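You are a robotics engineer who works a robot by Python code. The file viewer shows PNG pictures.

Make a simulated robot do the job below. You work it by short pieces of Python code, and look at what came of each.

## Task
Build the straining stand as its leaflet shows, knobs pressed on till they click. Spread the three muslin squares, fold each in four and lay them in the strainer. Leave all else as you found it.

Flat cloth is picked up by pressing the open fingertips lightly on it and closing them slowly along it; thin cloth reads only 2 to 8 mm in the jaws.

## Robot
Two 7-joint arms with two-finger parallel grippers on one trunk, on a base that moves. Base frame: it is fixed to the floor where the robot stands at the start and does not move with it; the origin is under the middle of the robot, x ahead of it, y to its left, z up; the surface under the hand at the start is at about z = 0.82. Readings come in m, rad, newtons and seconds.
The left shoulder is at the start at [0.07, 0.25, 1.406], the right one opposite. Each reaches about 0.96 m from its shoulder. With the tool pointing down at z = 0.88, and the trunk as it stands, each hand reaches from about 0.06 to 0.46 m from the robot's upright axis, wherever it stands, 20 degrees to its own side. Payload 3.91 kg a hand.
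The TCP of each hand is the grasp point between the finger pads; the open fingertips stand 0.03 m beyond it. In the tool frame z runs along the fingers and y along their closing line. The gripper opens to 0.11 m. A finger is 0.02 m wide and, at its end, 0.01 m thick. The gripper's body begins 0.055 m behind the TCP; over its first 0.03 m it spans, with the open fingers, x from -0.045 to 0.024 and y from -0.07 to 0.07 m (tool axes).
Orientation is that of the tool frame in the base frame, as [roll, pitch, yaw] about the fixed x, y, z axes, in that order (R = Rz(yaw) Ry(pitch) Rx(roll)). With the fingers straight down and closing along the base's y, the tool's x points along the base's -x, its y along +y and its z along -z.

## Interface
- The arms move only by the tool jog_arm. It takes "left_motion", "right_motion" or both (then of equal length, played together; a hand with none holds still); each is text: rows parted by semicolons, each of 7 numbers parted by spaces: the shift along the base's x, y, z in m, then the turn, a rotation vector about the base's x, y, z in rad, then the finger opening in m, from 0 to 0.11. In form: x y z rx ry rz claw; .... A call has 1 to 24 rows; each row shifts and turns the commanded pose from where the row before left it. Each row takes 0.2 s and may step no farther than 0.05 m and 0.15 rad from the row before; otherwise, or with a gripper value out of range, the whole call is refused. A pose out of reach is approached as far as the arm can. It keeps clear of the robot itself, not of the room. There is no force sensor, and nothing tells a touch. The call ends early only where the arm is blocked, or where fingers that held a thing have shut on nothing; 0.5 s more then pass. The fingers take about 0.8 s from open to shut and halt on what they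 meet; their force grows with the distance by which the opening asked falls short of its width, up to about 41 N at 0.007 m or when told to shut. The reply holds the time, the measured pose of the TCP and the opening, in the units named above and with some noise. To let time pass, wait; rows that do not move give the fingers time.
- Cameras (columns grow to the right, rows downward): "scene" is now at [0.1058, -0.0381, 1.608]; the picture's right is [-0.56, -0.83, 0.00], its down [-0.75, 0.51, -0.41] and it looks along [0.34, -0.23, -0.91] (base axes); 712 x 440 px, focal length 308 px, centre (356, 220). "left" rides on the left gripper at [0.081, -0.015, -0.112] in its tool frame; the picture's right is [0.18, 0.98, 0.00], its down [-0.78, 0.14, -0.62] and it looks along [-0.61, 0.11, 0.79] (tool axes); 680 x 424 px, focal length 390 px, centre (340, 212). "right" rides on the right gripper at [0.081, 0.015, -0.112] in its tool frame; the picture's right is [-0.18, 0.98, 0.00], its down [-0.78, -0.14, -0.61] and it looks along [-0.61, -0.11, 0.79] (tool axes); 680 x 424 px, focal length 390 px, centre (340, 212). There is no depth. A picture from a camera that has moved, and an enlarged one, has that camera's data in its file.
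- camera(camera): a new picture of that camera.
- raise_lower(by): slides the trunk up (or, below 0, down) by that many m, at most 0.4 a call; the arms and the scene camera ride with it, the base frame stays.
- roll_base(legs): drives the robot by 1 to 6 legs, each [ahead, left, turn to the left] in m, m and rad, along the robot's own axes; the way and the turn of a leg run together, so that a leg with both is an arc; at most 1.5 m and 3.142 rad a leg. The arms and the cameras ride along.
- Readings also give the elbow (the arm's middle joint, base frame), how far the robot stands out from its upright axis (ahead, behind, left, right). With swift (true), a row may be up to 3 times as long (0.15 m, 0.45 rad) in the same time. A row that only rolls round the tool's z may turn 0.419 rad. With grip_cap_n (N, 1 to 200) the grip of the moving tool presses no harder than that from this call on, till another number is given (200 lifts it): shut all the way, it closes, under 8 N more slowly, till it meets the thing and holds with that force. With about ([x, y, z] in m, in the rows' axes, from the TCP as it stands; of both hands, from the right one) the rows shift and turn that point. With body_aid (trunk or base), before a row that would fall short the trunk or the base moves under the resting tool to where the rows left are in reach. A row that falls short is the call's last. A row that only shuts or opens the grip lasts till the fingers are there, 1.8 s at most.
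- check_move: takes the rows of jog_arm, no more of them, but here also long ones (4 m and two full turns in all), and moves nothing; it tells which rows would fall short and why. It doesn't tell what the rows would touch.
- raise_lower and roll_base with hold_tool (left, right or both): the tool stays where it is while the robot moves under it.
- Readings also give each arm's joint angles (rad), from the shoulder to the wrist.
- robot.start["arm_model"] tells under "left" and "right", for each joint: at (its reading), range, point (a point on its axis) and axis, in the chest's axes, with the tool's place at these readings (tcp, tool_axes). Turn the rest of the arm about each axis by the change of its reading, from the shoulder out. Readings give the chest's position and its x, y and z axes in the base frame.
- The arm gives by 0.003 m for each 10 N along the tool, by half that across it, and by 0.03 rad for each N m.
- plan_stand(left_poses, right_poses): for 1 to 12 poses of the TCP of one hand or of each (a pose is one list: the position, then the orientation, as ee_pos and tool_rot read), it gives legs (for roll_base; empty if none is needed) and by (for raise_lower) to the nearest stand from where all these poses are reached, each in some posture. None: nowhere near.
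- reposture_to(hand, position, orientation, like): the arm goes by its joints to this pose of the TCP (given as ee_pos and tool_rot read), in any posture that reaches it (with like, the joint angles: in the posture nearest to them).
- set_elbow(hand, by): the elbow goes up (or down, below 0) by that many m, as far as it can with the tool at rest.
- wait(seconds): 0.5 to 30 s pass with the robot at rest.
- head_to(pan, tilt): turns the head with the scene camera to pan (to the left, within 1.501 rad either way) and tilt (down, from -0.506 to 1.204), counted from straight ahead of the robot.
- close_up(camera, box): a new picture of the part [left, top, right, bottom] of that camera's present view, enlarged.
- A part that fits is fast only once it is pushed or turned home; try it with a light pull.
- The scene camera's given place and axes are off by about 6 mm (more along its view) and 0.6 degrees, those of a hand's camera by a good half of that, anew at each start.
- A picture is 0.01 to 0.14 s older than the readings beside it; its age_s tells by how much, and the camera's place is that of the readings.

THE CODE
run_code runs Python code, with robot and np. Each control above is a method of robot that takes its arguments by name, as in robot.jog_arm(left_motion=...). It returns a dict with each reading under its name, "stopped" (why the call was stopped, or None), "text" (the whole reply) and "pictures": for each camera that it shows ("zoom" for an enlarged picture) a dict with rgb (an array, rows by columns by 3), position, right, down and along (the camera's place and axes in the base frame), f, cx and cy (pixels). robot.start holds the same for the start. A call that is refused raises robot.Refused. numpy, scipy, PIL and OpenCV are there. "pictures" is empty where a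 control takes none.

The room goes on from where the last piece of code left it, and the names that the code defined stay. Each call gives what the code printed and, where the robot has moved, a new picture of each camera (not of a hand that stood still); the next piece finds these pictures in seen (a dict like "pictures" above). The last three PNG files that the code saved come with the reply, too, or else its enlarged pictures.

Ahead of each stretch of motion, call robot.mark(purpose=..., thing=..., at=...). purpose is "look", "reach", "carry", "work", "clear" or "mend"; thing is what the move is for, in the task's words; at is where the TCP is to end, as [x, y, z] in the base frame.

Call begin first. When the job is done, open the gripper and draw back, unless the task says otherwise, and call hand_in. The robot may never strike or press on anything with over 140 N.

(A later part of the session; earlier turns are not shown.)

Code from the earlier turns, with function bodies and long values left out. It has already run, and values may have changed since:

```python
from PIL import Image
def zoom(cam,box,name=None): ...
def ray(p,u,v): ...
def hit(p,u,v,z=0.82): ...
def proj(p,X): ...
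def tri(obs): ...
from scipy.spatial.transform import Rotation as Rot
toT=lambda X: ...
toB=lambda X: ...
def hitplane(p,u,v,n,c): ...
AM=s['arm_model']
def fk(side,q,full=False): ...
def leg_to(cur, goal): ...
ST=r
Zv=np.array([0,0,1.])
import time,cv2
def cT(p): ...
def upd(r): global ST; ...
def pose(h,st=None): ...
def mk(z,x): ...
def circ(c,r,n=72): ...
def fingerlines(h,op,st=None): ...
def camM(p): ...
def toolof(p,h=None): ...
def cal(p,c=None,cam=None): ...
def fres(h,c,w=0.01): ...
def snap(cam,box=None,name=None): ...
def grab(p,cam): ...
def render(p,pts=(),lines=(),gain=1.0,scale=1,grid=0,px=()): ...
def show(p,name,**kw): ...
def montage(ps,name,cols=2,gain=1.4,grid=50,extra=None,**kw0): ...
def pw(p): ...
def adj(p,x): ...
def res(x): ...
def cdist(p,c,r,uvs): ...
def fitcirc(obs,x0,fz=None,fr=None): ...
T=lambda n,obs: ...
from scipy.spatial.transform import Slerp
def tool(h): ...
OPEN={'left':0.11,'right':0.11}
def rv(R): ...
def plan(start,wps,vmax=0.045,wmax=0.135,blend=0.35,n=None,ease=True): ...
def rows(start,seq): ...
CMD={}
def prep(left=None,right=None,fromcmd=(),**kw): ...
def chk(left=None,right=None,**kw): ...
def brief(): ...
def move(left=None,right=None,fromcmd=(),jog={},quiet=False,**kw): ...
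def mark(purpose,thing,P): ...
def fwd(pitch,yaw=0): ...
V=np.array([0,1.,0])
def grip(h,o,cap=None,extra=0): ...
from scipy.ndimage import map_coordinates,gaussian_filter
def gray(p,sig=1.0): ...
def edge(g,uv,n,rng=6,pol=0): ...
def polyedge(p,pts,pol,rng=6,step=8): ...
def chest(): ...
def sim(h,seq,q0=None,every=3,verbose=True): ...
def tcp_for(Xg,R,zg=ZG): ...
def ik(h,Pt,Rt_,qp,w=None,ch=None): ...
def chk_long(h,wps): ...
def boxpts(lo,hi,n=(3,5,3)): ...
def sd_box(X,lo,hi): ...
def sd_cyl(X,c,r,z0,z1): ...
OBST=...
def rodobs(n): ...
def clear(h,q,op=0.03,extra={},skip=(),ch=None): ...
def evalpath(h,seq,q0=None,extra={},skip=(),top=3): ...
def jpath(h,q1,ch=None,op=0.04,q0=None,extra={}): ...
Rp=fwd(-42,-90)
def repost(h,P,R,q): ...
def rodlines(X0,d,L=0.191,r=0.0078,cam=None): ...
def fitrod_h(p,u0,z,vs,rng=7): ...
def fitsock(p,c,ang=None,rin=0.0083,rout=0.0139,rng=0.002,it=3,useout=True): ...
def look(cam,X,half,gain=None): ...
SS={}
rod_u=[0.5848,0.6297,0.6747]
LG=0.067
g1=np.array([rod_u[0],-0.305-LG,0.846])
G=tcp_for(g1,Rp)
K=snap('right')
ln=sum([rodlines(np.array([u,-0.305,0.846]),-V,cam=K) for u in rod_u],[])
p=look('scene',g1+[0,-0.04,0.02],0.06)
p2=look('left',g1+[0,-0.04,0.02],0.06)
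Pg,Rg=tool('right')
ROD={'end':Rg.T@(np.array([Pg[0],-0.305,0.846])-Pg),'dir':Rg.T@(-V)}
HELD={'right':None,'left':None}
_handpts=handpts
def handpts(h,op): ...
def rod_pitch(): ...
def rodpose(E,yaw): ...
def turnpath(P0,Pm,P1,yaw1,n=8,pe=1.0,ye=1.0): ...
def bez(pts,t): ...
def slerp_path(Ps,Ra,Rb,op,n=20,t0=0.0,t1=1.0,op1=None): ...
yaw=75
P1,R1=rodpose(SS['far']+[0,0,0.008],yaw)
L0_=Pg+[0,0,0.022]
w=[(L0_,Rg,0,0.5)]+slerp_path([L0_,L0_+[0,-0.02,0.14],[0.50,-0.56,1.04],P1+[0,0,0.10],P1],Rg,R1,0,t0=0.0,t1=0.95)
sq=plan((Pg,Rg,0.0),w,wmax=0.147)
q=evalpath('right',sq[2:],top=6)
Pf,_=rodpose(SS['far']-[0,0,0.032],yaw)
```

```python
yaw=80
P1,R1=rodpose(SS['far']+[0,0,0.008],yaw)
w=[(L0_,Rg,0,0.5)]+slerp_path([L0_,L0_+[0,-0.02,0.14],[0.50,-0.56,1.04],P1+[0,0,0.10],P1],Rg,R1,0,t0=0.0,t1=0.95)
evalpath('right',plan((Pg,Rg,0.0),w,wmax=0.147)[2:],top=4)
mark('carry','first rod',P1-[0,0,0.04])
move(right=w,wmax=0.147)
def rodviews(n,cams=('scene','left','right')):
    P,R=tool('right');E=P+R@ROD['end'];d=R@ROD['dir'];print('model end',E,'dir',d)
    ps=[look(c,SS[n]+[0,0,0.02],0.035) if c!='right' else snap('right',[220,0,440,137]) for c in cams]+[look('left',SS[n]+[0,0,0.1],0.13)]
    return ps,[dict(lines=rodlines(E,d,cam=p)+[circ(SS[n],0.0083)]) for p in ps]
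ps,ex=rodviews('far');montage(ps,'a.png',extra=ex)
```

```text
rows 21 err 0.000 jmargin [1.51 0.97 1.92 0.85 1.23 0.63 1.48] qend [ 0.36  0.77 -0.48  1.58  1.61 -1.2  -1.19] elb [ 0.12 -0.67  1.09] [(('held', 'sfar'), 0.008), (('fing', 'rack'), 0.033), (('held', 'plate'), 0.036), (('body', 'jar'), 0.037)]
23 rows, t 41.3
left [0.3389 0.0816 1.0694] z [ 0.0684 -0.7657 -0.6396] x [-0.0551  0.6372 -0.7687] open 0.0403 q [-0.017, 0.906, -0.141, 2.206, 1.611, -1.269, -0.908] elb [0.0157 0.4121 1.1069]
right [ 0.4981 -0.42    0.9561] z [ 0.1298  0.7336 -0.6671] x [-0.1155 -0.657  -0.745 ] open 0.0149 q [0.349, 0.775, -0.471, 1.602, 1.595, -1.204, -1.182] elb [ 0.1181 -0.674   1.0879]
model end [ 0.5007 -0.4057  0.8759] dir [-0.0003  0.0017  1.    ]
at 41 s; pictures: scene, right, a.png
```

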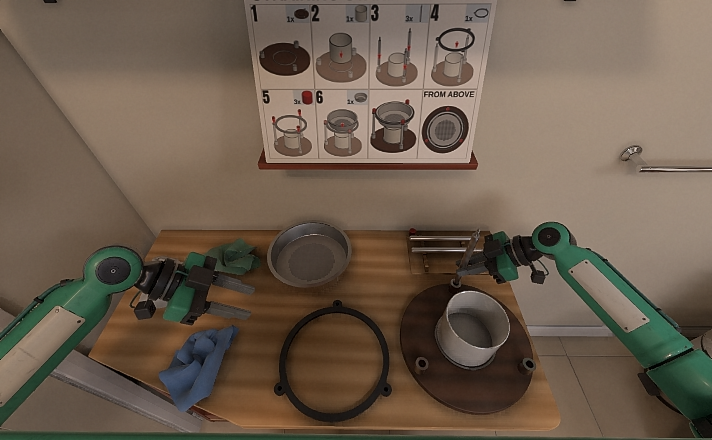

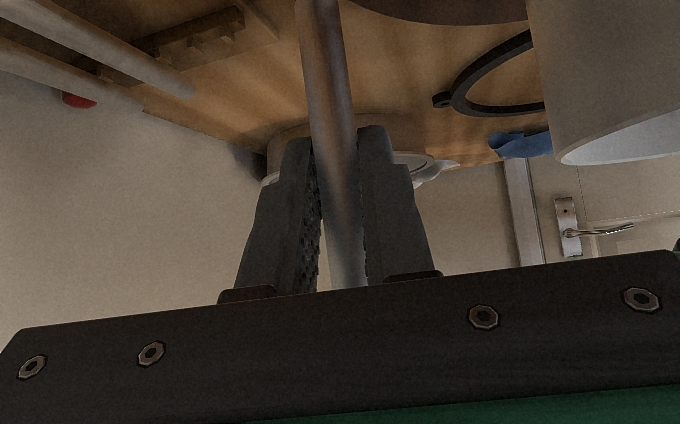

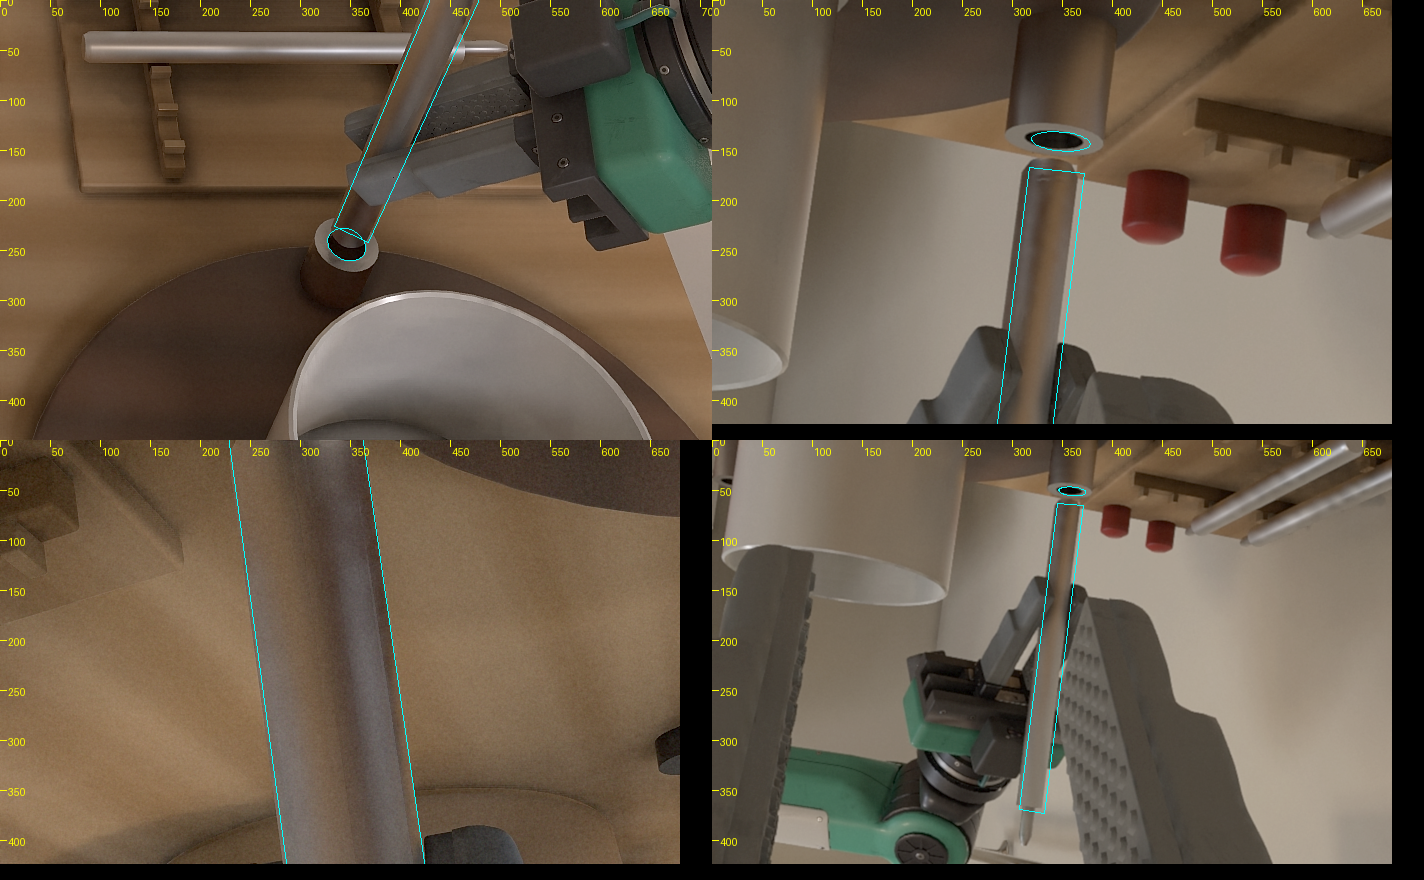

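```python
def rgbedge(p,uv,n,rng,half=5):
    im=p.setdefault('_s',gaussian_filter(p['rgb'].astype(float),(0.8,0.8,0)))
    t=np.arange(-rng,rng+0.01,0.25);tg=np.array([-n[1],n[0]]);acc=0
    for k in np.arange(-half,half+1):
        xy=np.array(uv)[None]+t[:,None]*np.array(n)[None]+k*tg
        acc=acc+np.stack([map_coordinates(im[:,:,c],[xy[:,1]-0.5,xy[:,0]-0.5],order=1,mode='nearest') for c in range(3)],1)
    d=np.linalg.norm(np.gradient(acc/(2*half+1),t,axis=0),axis=1);i=d.argmax();lo,hi=max(i-4,0),min(i+5,len(t));w=np.clip(d[lo:hi]-0.5*d[i],0,None)
    return np.array(uv)+np.array(n)*(t[lo:hi]@w/max(w.sum(),1e-9)),d[i]
def rodlat(p,E,d,ss,r=0.0078,rng=0.003):
    n=np.cross(Zv,E-p['position']);n/=np.linalg.norm(n);out=[];px=[]
    for s_ in ss:
        X=E+d*s_;c=proj(p,X);o=[]
        ax=proj(p,X+0.001*d)-c;ax/=np.linalg.norm(ax);nn=np.array([-ax[1],ax[0]])
        for sg in (1,-1):
            a=proj(p,X+sg*n*r);k=abs((a-c)@nn)/r;m=nn*np.sign((a-c)@nn)
            e,sc=rgbedge(p,a,m,rng*k,3);o.append(sg*(r+((e-a)@m)/k));px.append(e)
        out.append(((o[0]+o[1])/2,o[0]-o[1]))
    return n,np.array(out),px
def align(n,ss=(0.008,0.012,0.016,0.02,0.025,0.03),cams=('scene','left'),ref={}):
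    P,R=tool('right');E=P+R@ROD['end'];d=R@ROD['dir'];ps=[];ex=[];Aq=[];b=[]
    for c in cams:
        p=look(c,SS[n]+[0,0,0.015],0.02)
        cs,e,pp=fitsock(p,ref.get(c,SS[n]),rng=0.003)
        nn,o,px=rodlat(p,E+(cs-SS[n]),d,ss)
        off=(E-SS[n])@nn+np.median(o[:,0]);print(c,'socket',cs,round(e,2),'lat',np.round(o[:,0]*1000,1),'w',np.round(o[:,1]*1000,1),'offset mm %.2f'%(off*1000),'along',nn)
        ps.append(p);ex.append(dict(px=pp+px));Aq.append(nn[:2]);b.append(off)
    montage(ps,'a.png',extra=ex,gain=1.6)
    dxy=np.linalg.lstsq(np.array(Aq),np.array(b),rcond=None)[0];print('rod - socket',dxy*1000);return dxy
dxy=align('far')
```

```text
scene socket [ 0.5008 -0.4054  0.8676] 0.05 lat [0.3 0.3 0.3 1.2 1.3 1.2] w [13.9 14.  14.  15.9 15.9 15.9] offset mm 0.49 along [ 0.508   0.8613 -0.    ]
left socket [ 0.4986 -0.4051  0.8676] 0.21 lat [0.2 0.1 0.1 0.1 0.1 0.1] w [15.8 15.9 15.9 15.9 15.9 15.9] offset mm 0.02 along [ 0.9574  0.2889 -0.    ]
rod - socket [-0.1828  0.679 ]
at 41 s; pictures: a.png
```

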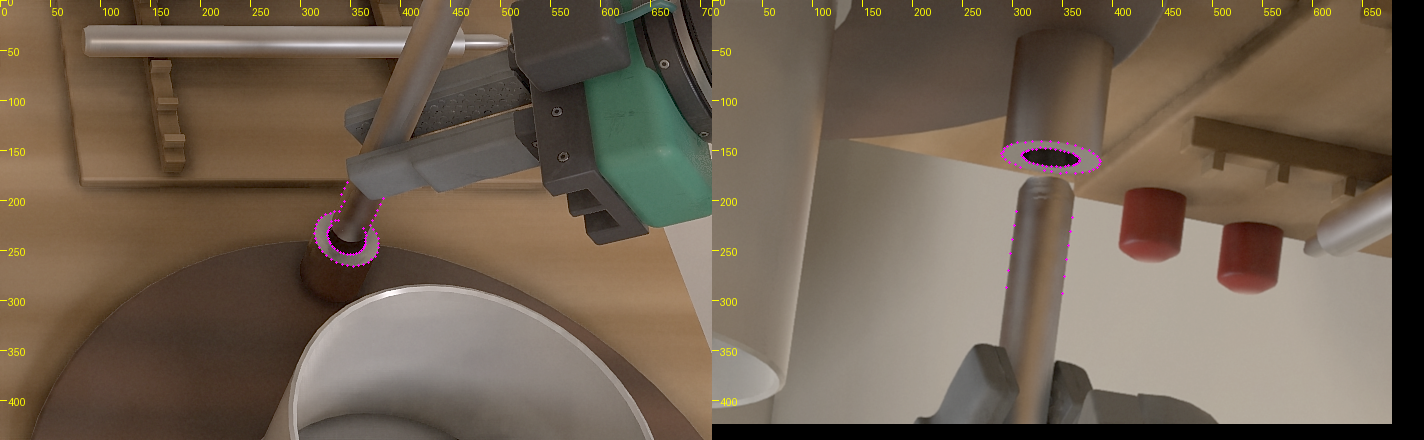

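```python
def nudge(h,*ds,sp=0.25,op=None,R=None):
    P,R0_=CMD[h];w=[]
    for d in ds:
        P=P+np.array(d,float);w.append((P,R0_ if R is None else R,OPEN[h] if op is None else op,sp))
    r=move(**{h:w},fromcmd=[h],quiet=True);Pm,Rm=tool(h)
    print(h,'cmd',CMD[h][0],'meas-cmd mm',np.round((Pm-CMD[h][0])*1000,1),'rot',np.round(rv(Rm@CMD[h][1].T),3),'open',ST[h+'_opening'],'t',r['time_s']);return r
print(tool('right')[0]-CMD['right'][0])
mark('work','first rod',CMD['right'][0]-[0,0,0.04])
nudge('right',[0.0006,-0.0018,-0.004],[0,0,-0.013],sp=0.2)
ps,ex=rodviews('far',('scene','left'));montage(ps[:2],'a.png',extra=ex)
```

```text
[-0.     -0.0001  0.0003]
right cmd [ 0.4988 -0.4216  0.9389] meas-cmd mm [-0.3 -0.2  0.3] rot [ 0.002 -0.    -0.001] open 0.0149 t 42.0
model end [ 0.5011 -0.4072  0.859 ] dir [-0.0004 -0.0019  1.    ]
at 42 s; pictures: scene, right, a.png
```

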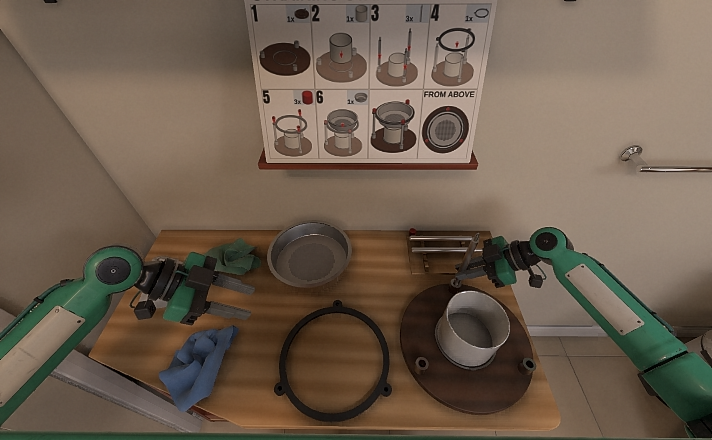

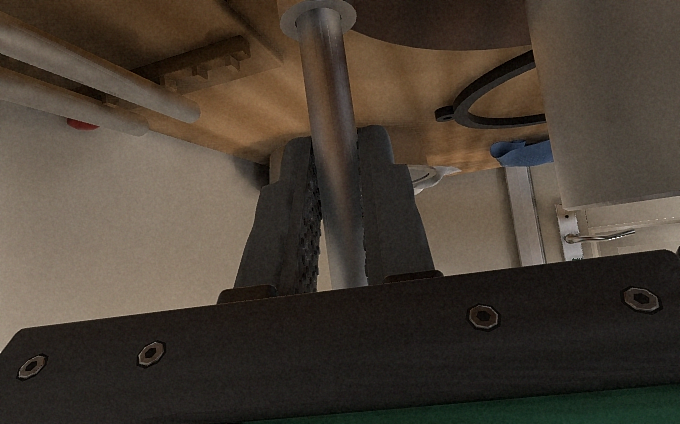

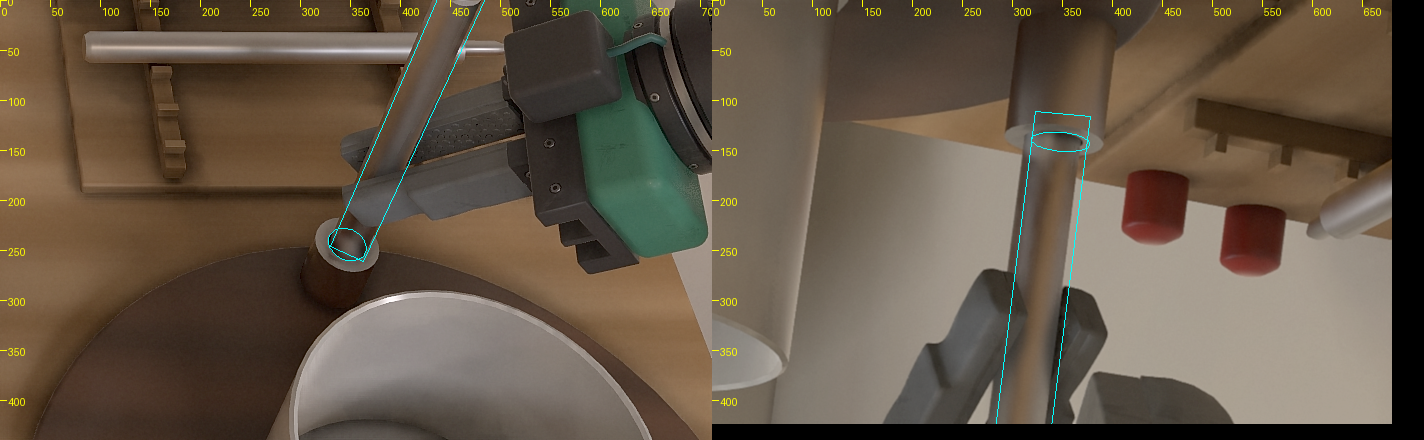

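```python
nudge('right',[0,0,-0.020],[0,0,-0.007],sp=0.2)
ps,ex=rodviews('far',('scene','left'));montage(ps,'a.png',extra=ex)
```

```text
right cmd [ 0.4988 -0.4216  0.9119] meas-cmd mm [-0.1 -0.4  4.4] rot [ 0.003 -0.002 -0.001] open 0.0149 t 43.2
model end [ 0.5013 -0.4073  0.8361] dir [-0.0018 -0.003   1.    ]
at 43 s; pictures: scene, right, a.png
```

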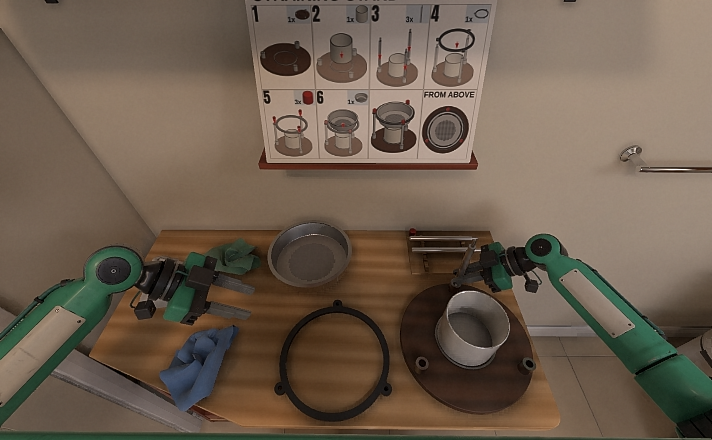

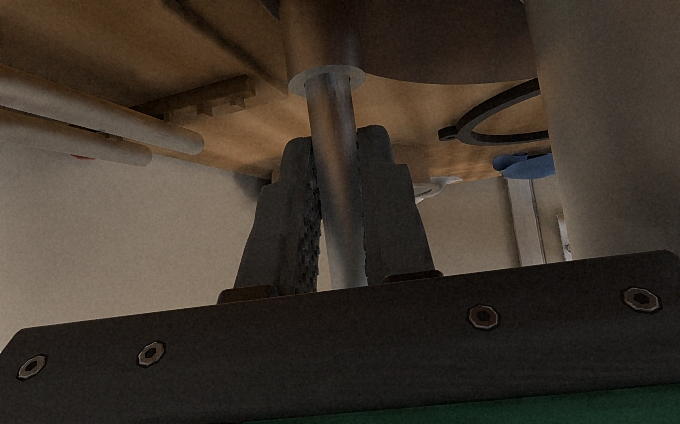

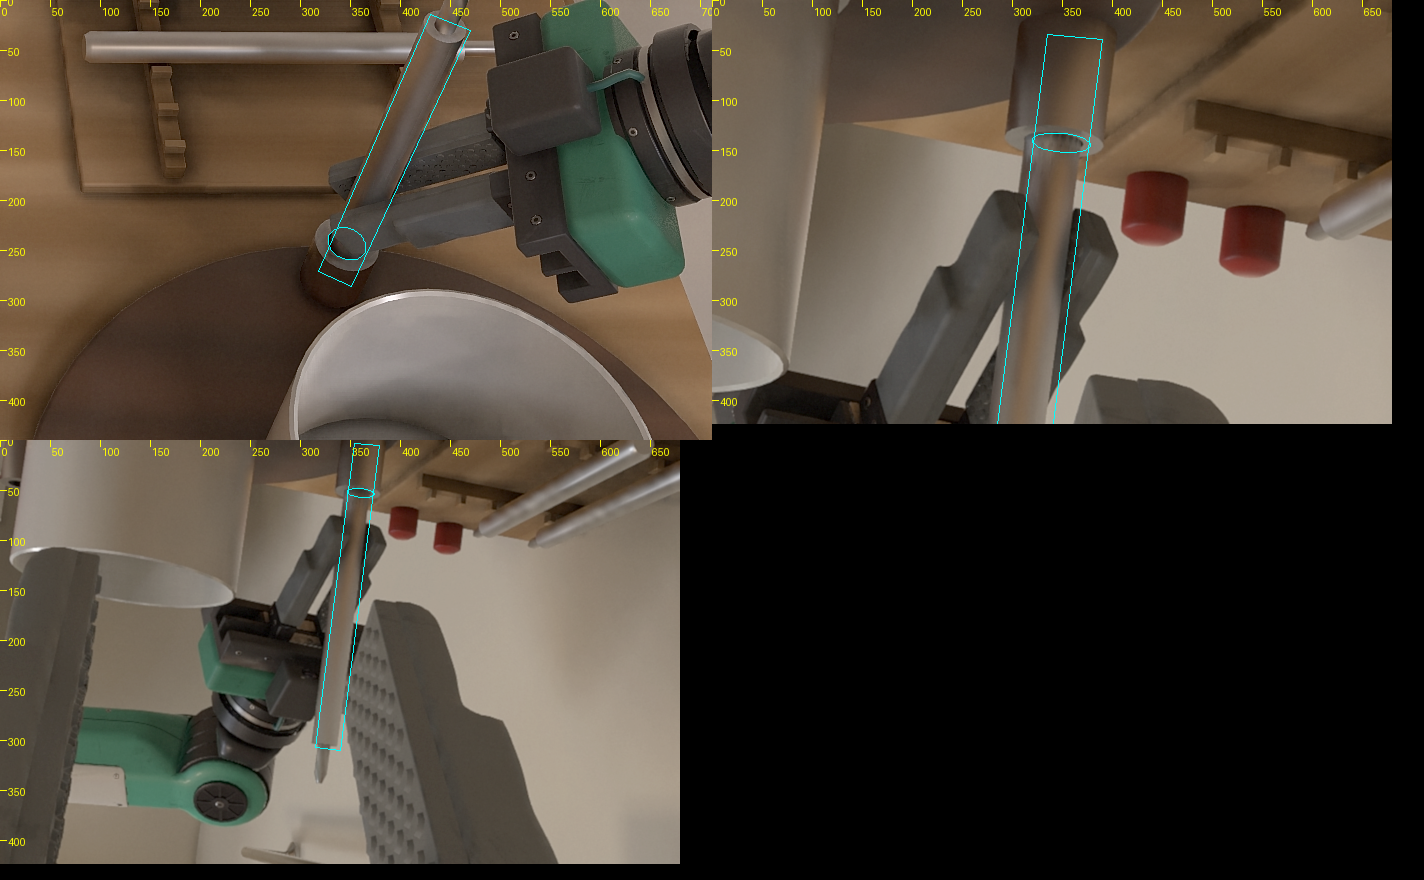

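```python
nudge('right',[0,0,-0.004],sp=0.2)
a1=snap('right',[260,20,400,107]);b1=look('left',SS['far']+[0,0,-0.01],0.03)
nudge('right',[0,0,0.0112],sp=0.2)
a2=snap('right',[260,20,400,107]);b2=look('left',SS['far']+[0,0,-0.01],0.03)
montage([a1,b1,a2,b2],'a.png',gain=1.6)
```

```text
right cmd [ 0.4988 -0.4216  0.9079] meas-cmd mm [-0.1 -0.5  8.4] rot [ 0.006 -0.002 -0.   ] open 0.0149 t 43.6
right cmd [ 0.4988 -0.4216  0.9191] meas-cmd mm [ 0.2 -0.3 -0.3] rot [ 0.001  0.002 -0.001] open 0.0149 t 44.5
at 44 s; pictures: scene, a.png
```

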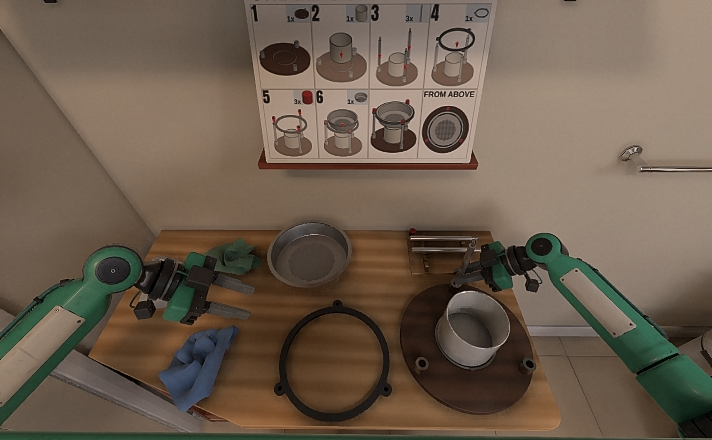

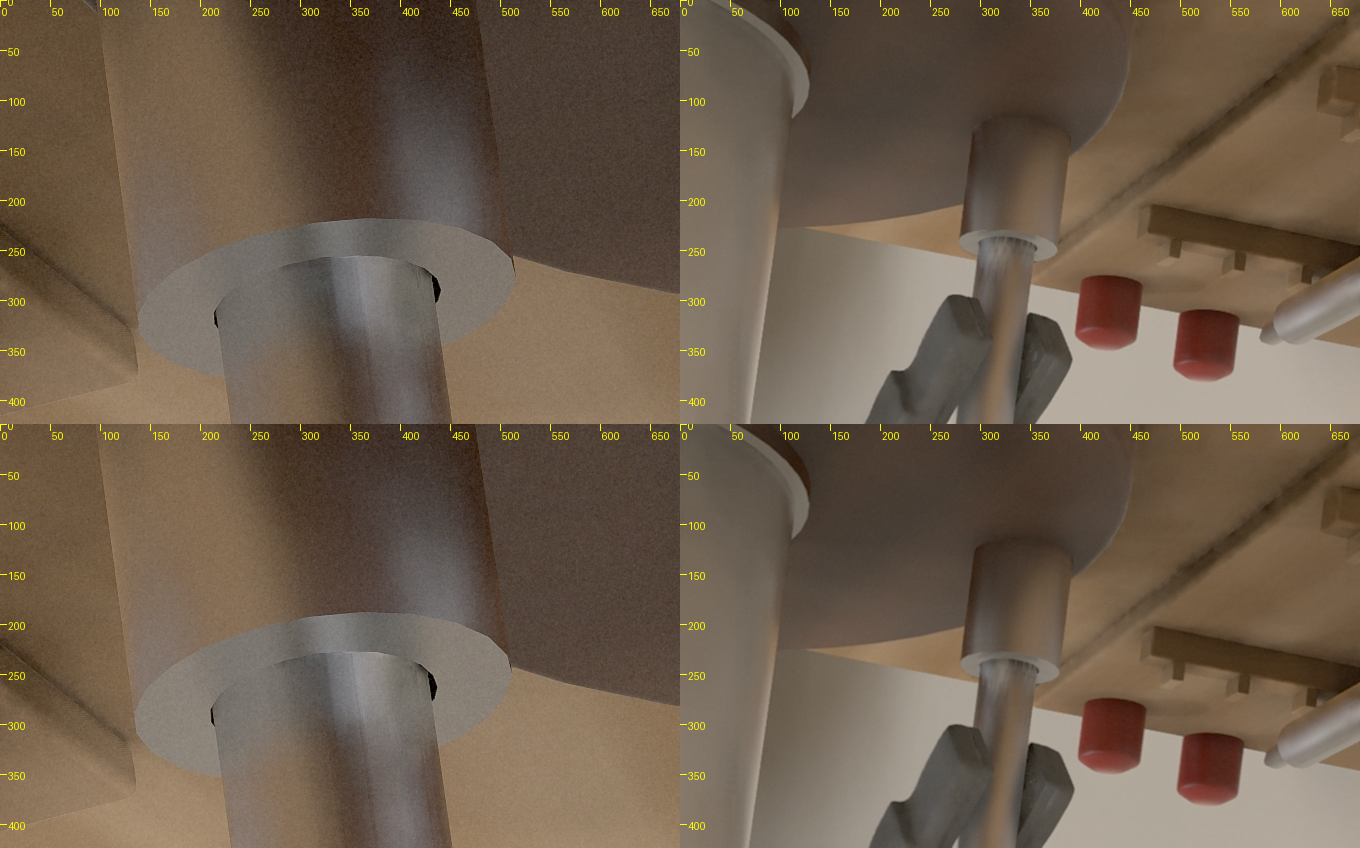

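```python
p=look('scene',SS['left'],0.01)
q=dict(p);q['rgb']=p['rgb']
im=render(p,gain=2.5,scale=4,lines=[circ([*SS['left'][:2],z],0.0083) for z in (0.836,0.826)])
uv=proj(p,SS['left'])*4;a=im.crop((int(uv[0]-250),int(uv[1]-200),int(uv[0]+250),int(uv[1]+300)))
b=render(p,gain=2.5,scale=4).crop((int(uv[0]-250),int(uv[1]-200),int(uv[0]+250),int(uv[1]+300)))
M=Image.new('RGB',(1000,500));M.paste(a,(0,0));M.paste(b,(500,0));M.save('a.png')
snap('scene',[365,20,425,90],'b.png');snap('scene',[360,85,430,165],'c.png')
```

```text
at 44 s; pictures: a.png, b.png, c.png
```

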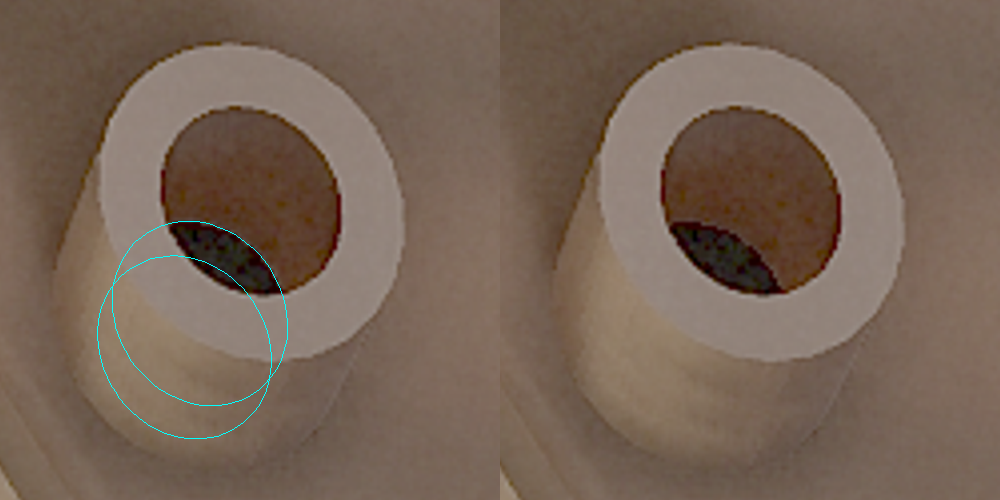

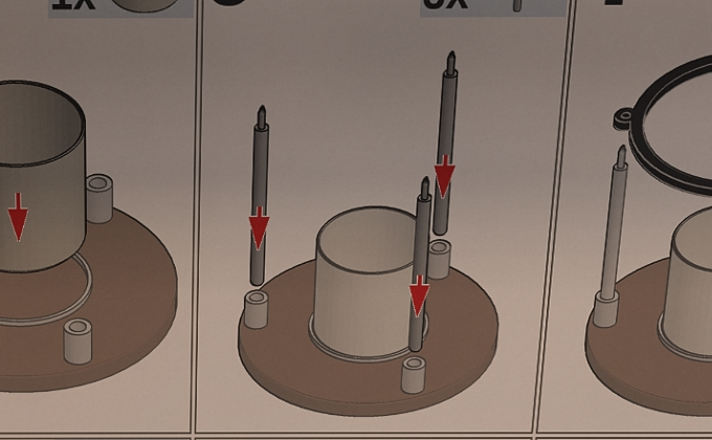

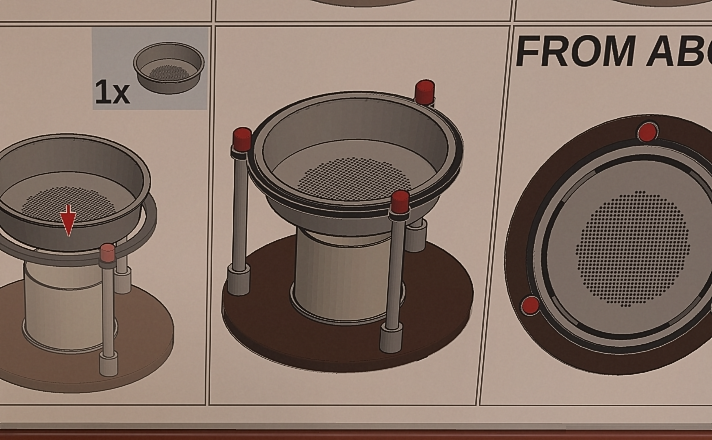

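```python
nudge('right',[0,0,-0.0048],sp=0.2)
mark('clear','first rod',CMD['right'][0]+[0,-0.06,0.03])
grip('right',0.035)
HELD['right']=None
OBST['r1']=rodobs('far')
_AX={h:np.array([np.array(a)/np.linalg.norm(a) for a in AM[h]['axis']]) for h in AM};_PT={h:np.array(AM[h]['point']) for h in AM};_AT={h:np.array(AM[h]['at']) for h in AM}
_K={h:[np.array([[0,-a[2],a[1]],[a[2],0,-a[0]],[-a[1],a[0],0]]) for a in _AX[h]] for h in AM};_K2={h:[k@k for k in _K[h]] for h in AM}
_TC={h:(np.array(AM[h]['tcp']),Rot.from_matrix(np.array(AM[h]['tool_axes']).T).as_matrix()) for h in AM};I3=np.eye(3)
def fk(side,q,full=False):
    R=I3;t=np.zeros(3);pts=np.empty((7,3));axs=np.empty((7,3));dq=np.asarray(q)-_AT[side];sn=np.sin(dq);cs=1-np.cos(dq)
    for i in range(7):
        p=_PT[side][i];pts[i]=R@p+t;axs[i]=R@_AX[side][i]
        R=R@(I3+sn[i]*_K[side][i]+cs[i]*_K2[side][i]);t=pts[i]-R@p
    P=R@_TC[side][0]+t;Rt=R@_TC[side][1]
    return (P,Rt,pts,axs) if full else (P,Rt)
def rv(R): return cv2.Rodrigues(np.ascontiguousarray(R,dtype=float))[0].ravel()
def clearv(h,Q,op,skip=(),extra={}):
    c,A=chest();hp=handpts(h,op);H_=np.concatenate(list(hp.values()));X=[];li=lambda a,b,n:a+np.linspace(0,1,n)[:,None]*(b-a)
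    rad=np.r_[np.zeros(len(H_)),np.full(8,0.062),np.full(14,0.048),np.full(3,0.047)]
    for q in Q:
        P,R,pts,_=fk(h,q,True);P=c+A@P;R=A@R;pts=c+pts@A.T
        X.append(np.r_[P+H_@R.T,li(pts[1],pts[3],8),li(pts[3],pts[5],14),li(pts[5],P-R[:,2]*0.12,3)])
    X=np.array(X);F=X.reshape(-1,3);D=np.min([f(F) for n,f in {**OBST,**extra}.items() if n not in skip],0).reshape(len(Q),-1)-rad
    return D.min(1)
def curve(P0,R0_,P1,R1,x,op0,op1,d0,d1,n=14,flip=False):
    w=rv(R1@R0_.T)
    if flip: a=np.linalg.norm(w);w=w*(a-2*np.pi)/a
    out=[]
    for t in np.linspace(0,1,n+1)[1:]:
        b=4*t*(1-t);P=bez([P0,P0+d0,(2*P0+P1)/3+x[0:3],(P0+2*P1)/3+x[3:6],P1+d1,P1],t)
        tt=t+x[9]*t*(1-t)
        R=cv2.Rodrigues(x[6:9]*b)[0]@cv2.Rodrigues(w*tt)[0]@R0_
        out.append((P,R,op0+(op1-op0)*min(1,t*1.3)))
    return out
def optpath(h,P0,R0_,P1,R1,op0,op1,d0,d1,q0=None,want=0.03,skip=(),iters=25,pop=24,x0=None,flip=False,seed=0,qend=None,ends=(0.15,0.12)):
    rng=np.random.default_rng(seed);rg=np.array(AM[h]['range']);d0=np.array(d0,float);d1=np.array(d1,float)
    def cost(x):
        w=curve(P0,R0_,P1,R1,x,op0,op1,d0,d1,16,flip);o=sim(h,w,q0,verbose=False);Q=np.array([a[0] for a in o])
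        cl=clearv(h,Q,max(op0,op1),skip);t=np.linspace(0,1,17)[1:];wn=want*np.clip(np.minimum(t/ends[0],(1.02-t)/ends[1]),0,1)
        mg=np.minimum(Q-rg[:,0],rg[:,1]-Q);Ps=np.array([P0]+[a[0] for a in w]);Rs=[R0_]+[a[1] for a in w]
        L=np.linalg.norm(np.diff(Ps,axis=0),axis=1).sum();Aa=sum(np.linalg.norm(rv(a@b.T)) for a,b in zip(Rs[1:],Rs[:-1]))
        c=100*np.clip(wn-cl,0,None).sum()+5*np.clip(np.array([.2,.2,.2,.1,.2,.15,.2])-mg,0,None).sum()+100*sum(a[3] for a in o)+L+0.3*Aa+0.05*np.abs(np.diff(Q,axis=0)).sum()
        if qend is not None: c+=0.3*np.abs(Q[-1]-qend)[:3].sum()
        return c
    m=np.zeros(10) if x0 is None else np.array(x0,float);sg=np.r_[np.full(6,0.08),np.full(3,0.2),0.3];best=(cost(m),m.copy())
    for it in range(iters):
        Xs=m+sg*rng.standard_normal((pop,10));Xs[:,9]=np.clip(Xs[:,9],-0.9,0.9);cs=np.array([cost(x) for x in Xs]);i=np.argsort(cs)[:pop//4]
        if cs[i[0]]<best[0]: best=(cs[i[0]],Xs[i[0]].copy())
        sg=0.75*sg+0.25*np.sqrt(((Xs[i]-m)**2).mean(0));m=Xs[i].mean(0)
    w=curve(P0,R0_,P1,R1,best[1],op0,op1,d0,d1,24,flip);print('cost %.2f'%best[0],np.round(best[1],2))
    return w,best[1]
t0=time.time()
P0,R0_=tool('right');g2=np.array([rod_u[1],-0.305-LG,0.846]);G2=tcp_for(g2,Rp);pre2=G2+[0,-0.012,0.04]
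wA,xA=optpath('right',P0,R0_,pre2,Rp,0.035,0.03,-R0_[:,2]*0.12,[0,-0.03,0.08],x0=[0,-0.15,0.08,0,-0.15,0.1,0,0,0,0],iters=14)
qA=evalpath('right',plan((P0,R0_,0.035),wA,wmax=0.147),top=6);print(time.time()-t0)
```

```text
right cmd [ 0.4988 -0.4216  0.9143] meas-cmd mm [ 0.1 -0.4  2.1] rot [ 0.002 -0.    -0.001] open 0.0149 t 45.1
right opening 0.0348 t 45.9
cost 1.50 [-0.06 -0.18  0.03 -0.03 -0.06  0.1  -0.1  -0.08  0.29 -0.17]
   rows 22 err 0.000 jmargin [1.5  0.84 1.92 0.84 1.21 0.52 1.42] qend [ 0.76  0.44 -0.62  0.87  1.46 -1.39  1.58] elb [ 0.27 -0.56  1.1 ] [(('fing', 'r1'), 0.009), (('fing', 'rack'), 0.017), (('fing', 'sfar'), 0.036), (('body', 'jar'), 0.036), (('body', 'r1'), 0.037), (('fing', 'jar'), 0.038)]
5.113365650177002
at 46 s; pictures: scene, right
```

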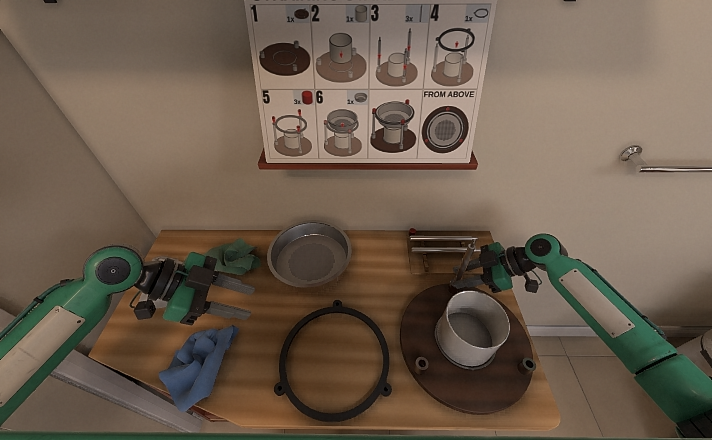

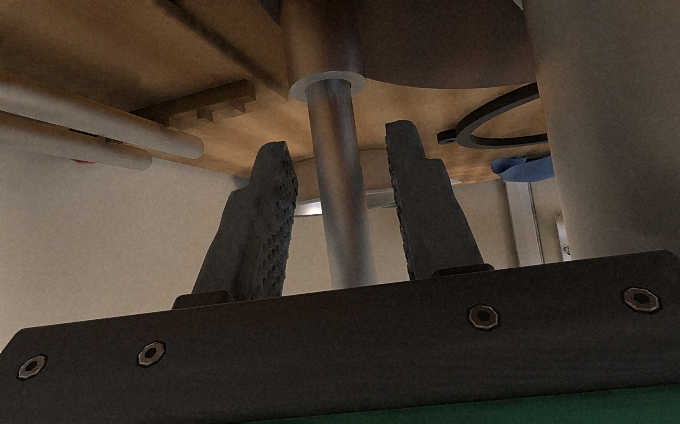

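```python
mark('reach','second rod',G2)
move(right=wA,wmax=0.147)
K=snap('right')
o=fitrod_h(K,0.6297,0.846,[-0.315,-0.32,-0.325,-0.33,-0.36,-0.37,-0.38],7);print(o[:,:3])
ln=sum([rodlines(np.array([u,-0.305,0.846]),-V,cam=K) for u in rod_u[1:]],[])
show(K,'a.png',lines=ln,gain=1.3,scale=2,px=list(o[:,3:5])+list(o[:,5:7]))
HELD['right']=ROD['end']+np.linspace(0,0.213,12)[:,None]*ROD['dir']
q2=sim('right',[(G2,Rp,0)],verbose=False)[-1][0]
for yaw in (30,):
  P1,R1=rodpose(SS['left']+[0,0,0.008],yaw)
  for x0 in ([0,-0.2,0.1,-0.05,-0.15,0.1,0,0,0,0],[0,0.1,0.1,0.0,0.05,0.1,0,0,0,0]):
    wB,xB=optpath('right',G2+[0,0,0.022],Rp,P1,R1,0.015,0.015,[0,0,0.1],[0,0,0.08],q0=q2,x0=x0,iters=25)
    evalpath('right',plan((G2+[0,0,0.022],Rp,0.015),wB,wmax=0.147),q2,top=6)
HELD['right']=None
```

```text
22 rows, t 50.7
left [0.3386 0.0823 1.069 ] z [ 0.0684 -0.7659 -0.6393] x [-0.055   0.637  -0.7689] open 0.0403 q [-0.019, 0.908, -0.138, 2.21, 1.613, -1.269, -0.906] elb [0.0154 0.4133 1.107 ]
right [ 0.6294 -0.3966  0.9   ] z [-0.0031  0.668  -0.7442] x [-0.0046  0.7441  0.668 ] open 0.0319 q [0.754, 0.452, -0.623, 0.908, 1.463, -1.389, 1.597] elb [ 0.2623 -0.5646  1.1   ]
[[ 0.6304 -0.315   0.0155]
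 [ 0.6305 -0.32    0.0154]
 [ 0.6305 -0.325   0.0158]
 [ 0.6304 -0.33    0.0156]
 [ 0.6305 -0.36    0.0156]
 [ 0.6305 -0.37    0.0157]
 [ 0.6304 -0.38    0.0157]]
cost 1.98 [-0.02 -0.41  0.19  0.16 -0.13  0.16  0.62  0.09  0.21  0.3 ]
   rows 21 err 0.000 jmargin [0.73 0.83 1.95 0.09 1.02 0.4  1.51] qend [-0.42  0.54 -0.44  2.4   0.1  -0.93  0.2 ] elb [-0.13 -0.6   1.03] [(('held', 'sleft'), 0.008), (('fing', 'rack'), 0.009), (('held', 'rack'), 0.02), (('held', 'jar'), 0.032), (('held', 'r1'), 0.033), (('fing', 'jar'), 0.033)]
cost 2.75 [-0.05  0.43  0.23  0.02  0.26 -0.03 -0.31 -0.66  0.2   0.77]
   rows 24 err 0.000 jmargin [1.81 0.8  0.83 0.1  1.43 0.63 1.46] qend [ 0.67  1.01 -1.73  2.4  -0.29 -1.03  1.35] elb [ 0.14 -0.73  1.17] [(('fing', 'rack'), 0.003), (('held', 'sleft'), 0.008), (('fore', 'r1'), 0.016), (('wrist', 'r1'), 0.017), (('held', 'rack'), 0.017), (('fore', 'ledge'), 0.018)]
at 51 s; pictures: scene, right, a.png
```

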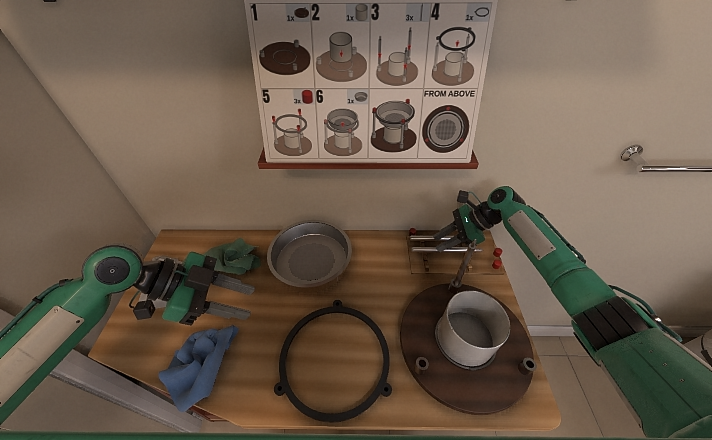

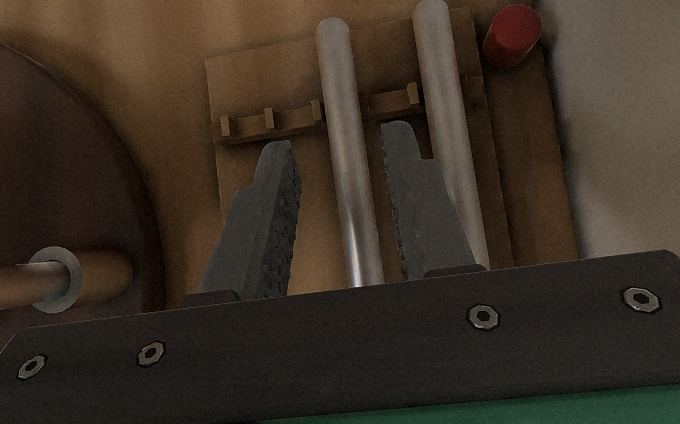

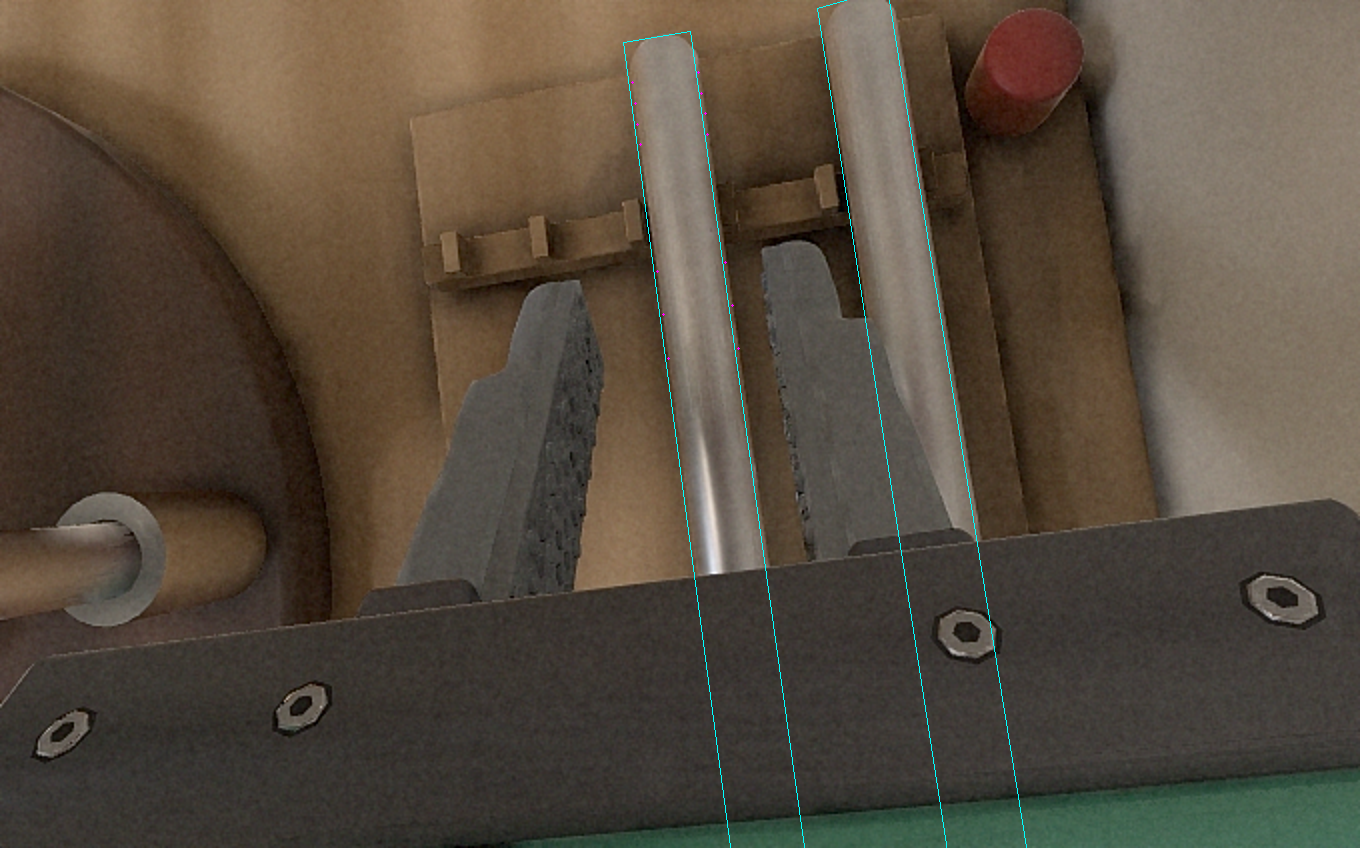

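```python
KN3=[K]
G2=tcp_for([0.6304,-0.305-LG,0.846],Rp)
move(right=[(G2+[0,-0.003,0.015],Rp,0.03,0.5),(G2,Rp,0.03,0.35)],quiet=True)
grip('right',0.0)
Pg,Rg=tool('right');print(Pg,Rg[:,2])
def setrod(Pg,Rg):
    ROD['end']=Rg.T@(np.array([Pg[0],-0.305,0.846])-Pg);ROD['dir']=Rg.T@(-V);ROD['end'][1]=0;ROD['dir'][1]=0;ROD['dir']/=np.linalg.norm(ROD['dir'])
    HELD['right']=ROD['end']+np.linspace(0,0.213,12)[:,None]*ROD['dir']
setrod(Pg,Rg)
P1,R1=rodpose(SS['left']+[0,0,0.008],32)
L0_=Pg+[0,0,0.022]
wB,xB=optpath('right',L0_,Rg,P1,R1,0.015,0.015,[0,0,0.1],[0,0,0.08],x0=[-0.02,-0.41,0.19,0.16,-0.13,0.16,0.62,0.09,0.21,0.3],iters=25,want=0.035)
wB=[(L0_,Rg,0,0.5)]+[(a,b,0) for a,b,c in wB]
qB=evalpath('right',plan((Pg,Rg,0),wB,wmax=0.147)[1:],top=8)
evalpath('right',[(P1-[0,0,0.04],R1,0.015)],qB,top=6)
chk(right=wB,wmax=0.147)
```

```text
right opening 0.0149 t 52.4
[ 0.6308 -0.3856  0.8611] [ 0.0013  0.6671 -0.745 ]
cost 1.99 [-0.05 -0.48  0.18  0.13 -0.06  0.17  0.66  0.17  0.06  0.3 ]
   rows 21 err 0.000 jmargin [0.76 0.83 1.96 0.09 0.99 0.41 1.51] qend [-0.39  0.6  -0.47  2.4   0.13 -0.91  0.24] elb [-0.11 -0.62  1.04] [(('held', 'sleft'), 0.008), (('fing', 'rack'), 0.011), (('held', 'rack'), 0.021), (('held', 'plate'), 0.036), (('held', 'r1'), 0.036), (('fing', 'r1'), 0.043), (('held', 'jar'), 0.044), (('fing', 'jar'), 0.046)]
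   rows 1 err 0.000 jmargin [0.74 0.99 2.08 0.22 2.76 1.2  2.78] qend [-0.41  0.59 -0.48  2.3   0.1  -0.81  0.22] elb [-0.12 -0.61  1.04] [(('held', 'sleft'), -0.014), (('held', 'plate'), -0.004), (('held', 'table'), 0.016), (('fing', 'sleft'), 0.021), (('body', 'jar'), 0.029)]
22 rows: every row is in reach
at 52 s; pictures: scene, right
```

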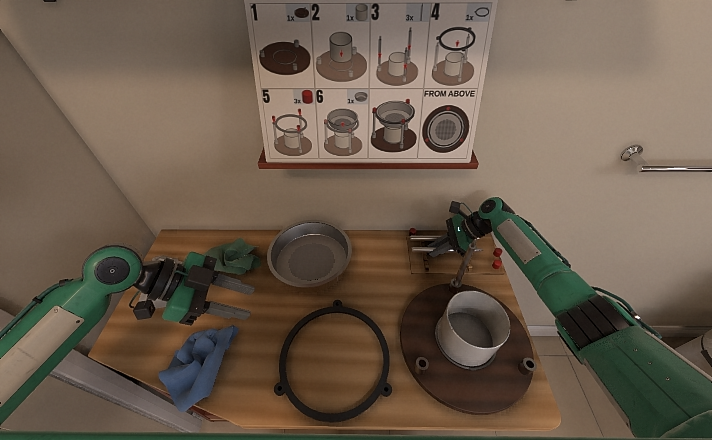

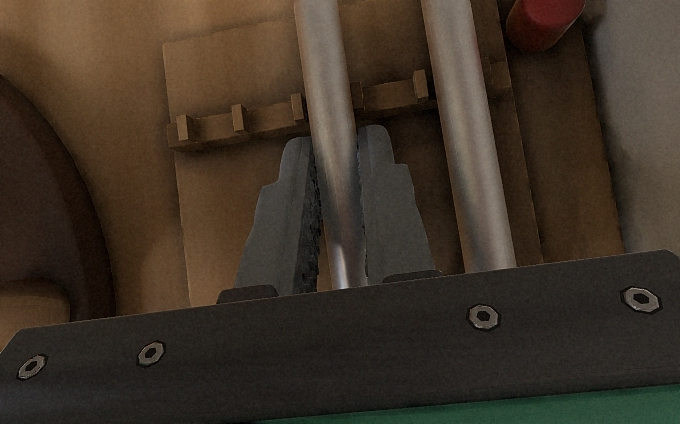

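```python
p=look('left',SS['left'],0.02);REFL,e,pp=fitsock(p,SS['left'],rng=0.005);print(REFL,e)
p=look('scene',SS['left'],0.02);c,e,pp=fitsock(p,SS['left']);print(c,e);SS['left']=c
mark('carry','second rod',P1-[0,0,0.04])
move(right=wB,wmax=0.147)
ps,ex=rodviews('left');montage(ps,'b.png',extra=ex)
dxy=align('left',ref={'left':REFL})
```

```text
[ 0.2939 -0.2867  0.8677] 0.09952694346550967
[ 0.2961 -0.2882  0.8677] 0.031943900380786844
22 rows, t 57.3
left [0.3387 0.0823 1.0688] z [ 0.0683 -0.7659 -0.6393] x [-0.0552  0.6369 -0.769 ] open 0.0403 q [-0.012, 0.904, -0.143, 2.203, 1.611, -1.271, -0.908] elb [0.0167 0.4125 1.106 ]
right [ 0.2829 -0.2958  0.9566] z [ 0.6315  0.3916 -0.6692] x [-0.5677 -0.3543 -0.7431] open 0.0149 q [-0.394, 0.593, -0.476, 2.403, 0.112, -0.927, 0.237] elb [-0.1125 -0.6173  1.038 ]
model end [ 0.2956 -0.2881  0.876 ] dir [0.0017 0.0027 1.    ]
scene socket [ 0.2961 -0.2881  0.8677] 0.11 lat [ 1.5  0.2 -1.3 -0.1 -2.6 -2.3] w [13.6 16.1 13.  10.4 16.1 14.7] offset mm -0.79 along [ 0.5154  0.857  -0.    ]
left socket [ 0.2939 -0.2866  0.8677] 0.11 lat [-0.6 -0.1 -0.5 -0.5 -0.6 -0.6] w [15.9 15.  15.9 15.9 15.8 15.9] offset mm -1.07 along [ 0.9994 -0.0334  0.    ]
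rod - socket [-1.0819 -0.2768]
at 57 s; pictures: scene, right, b.png, a.png
```

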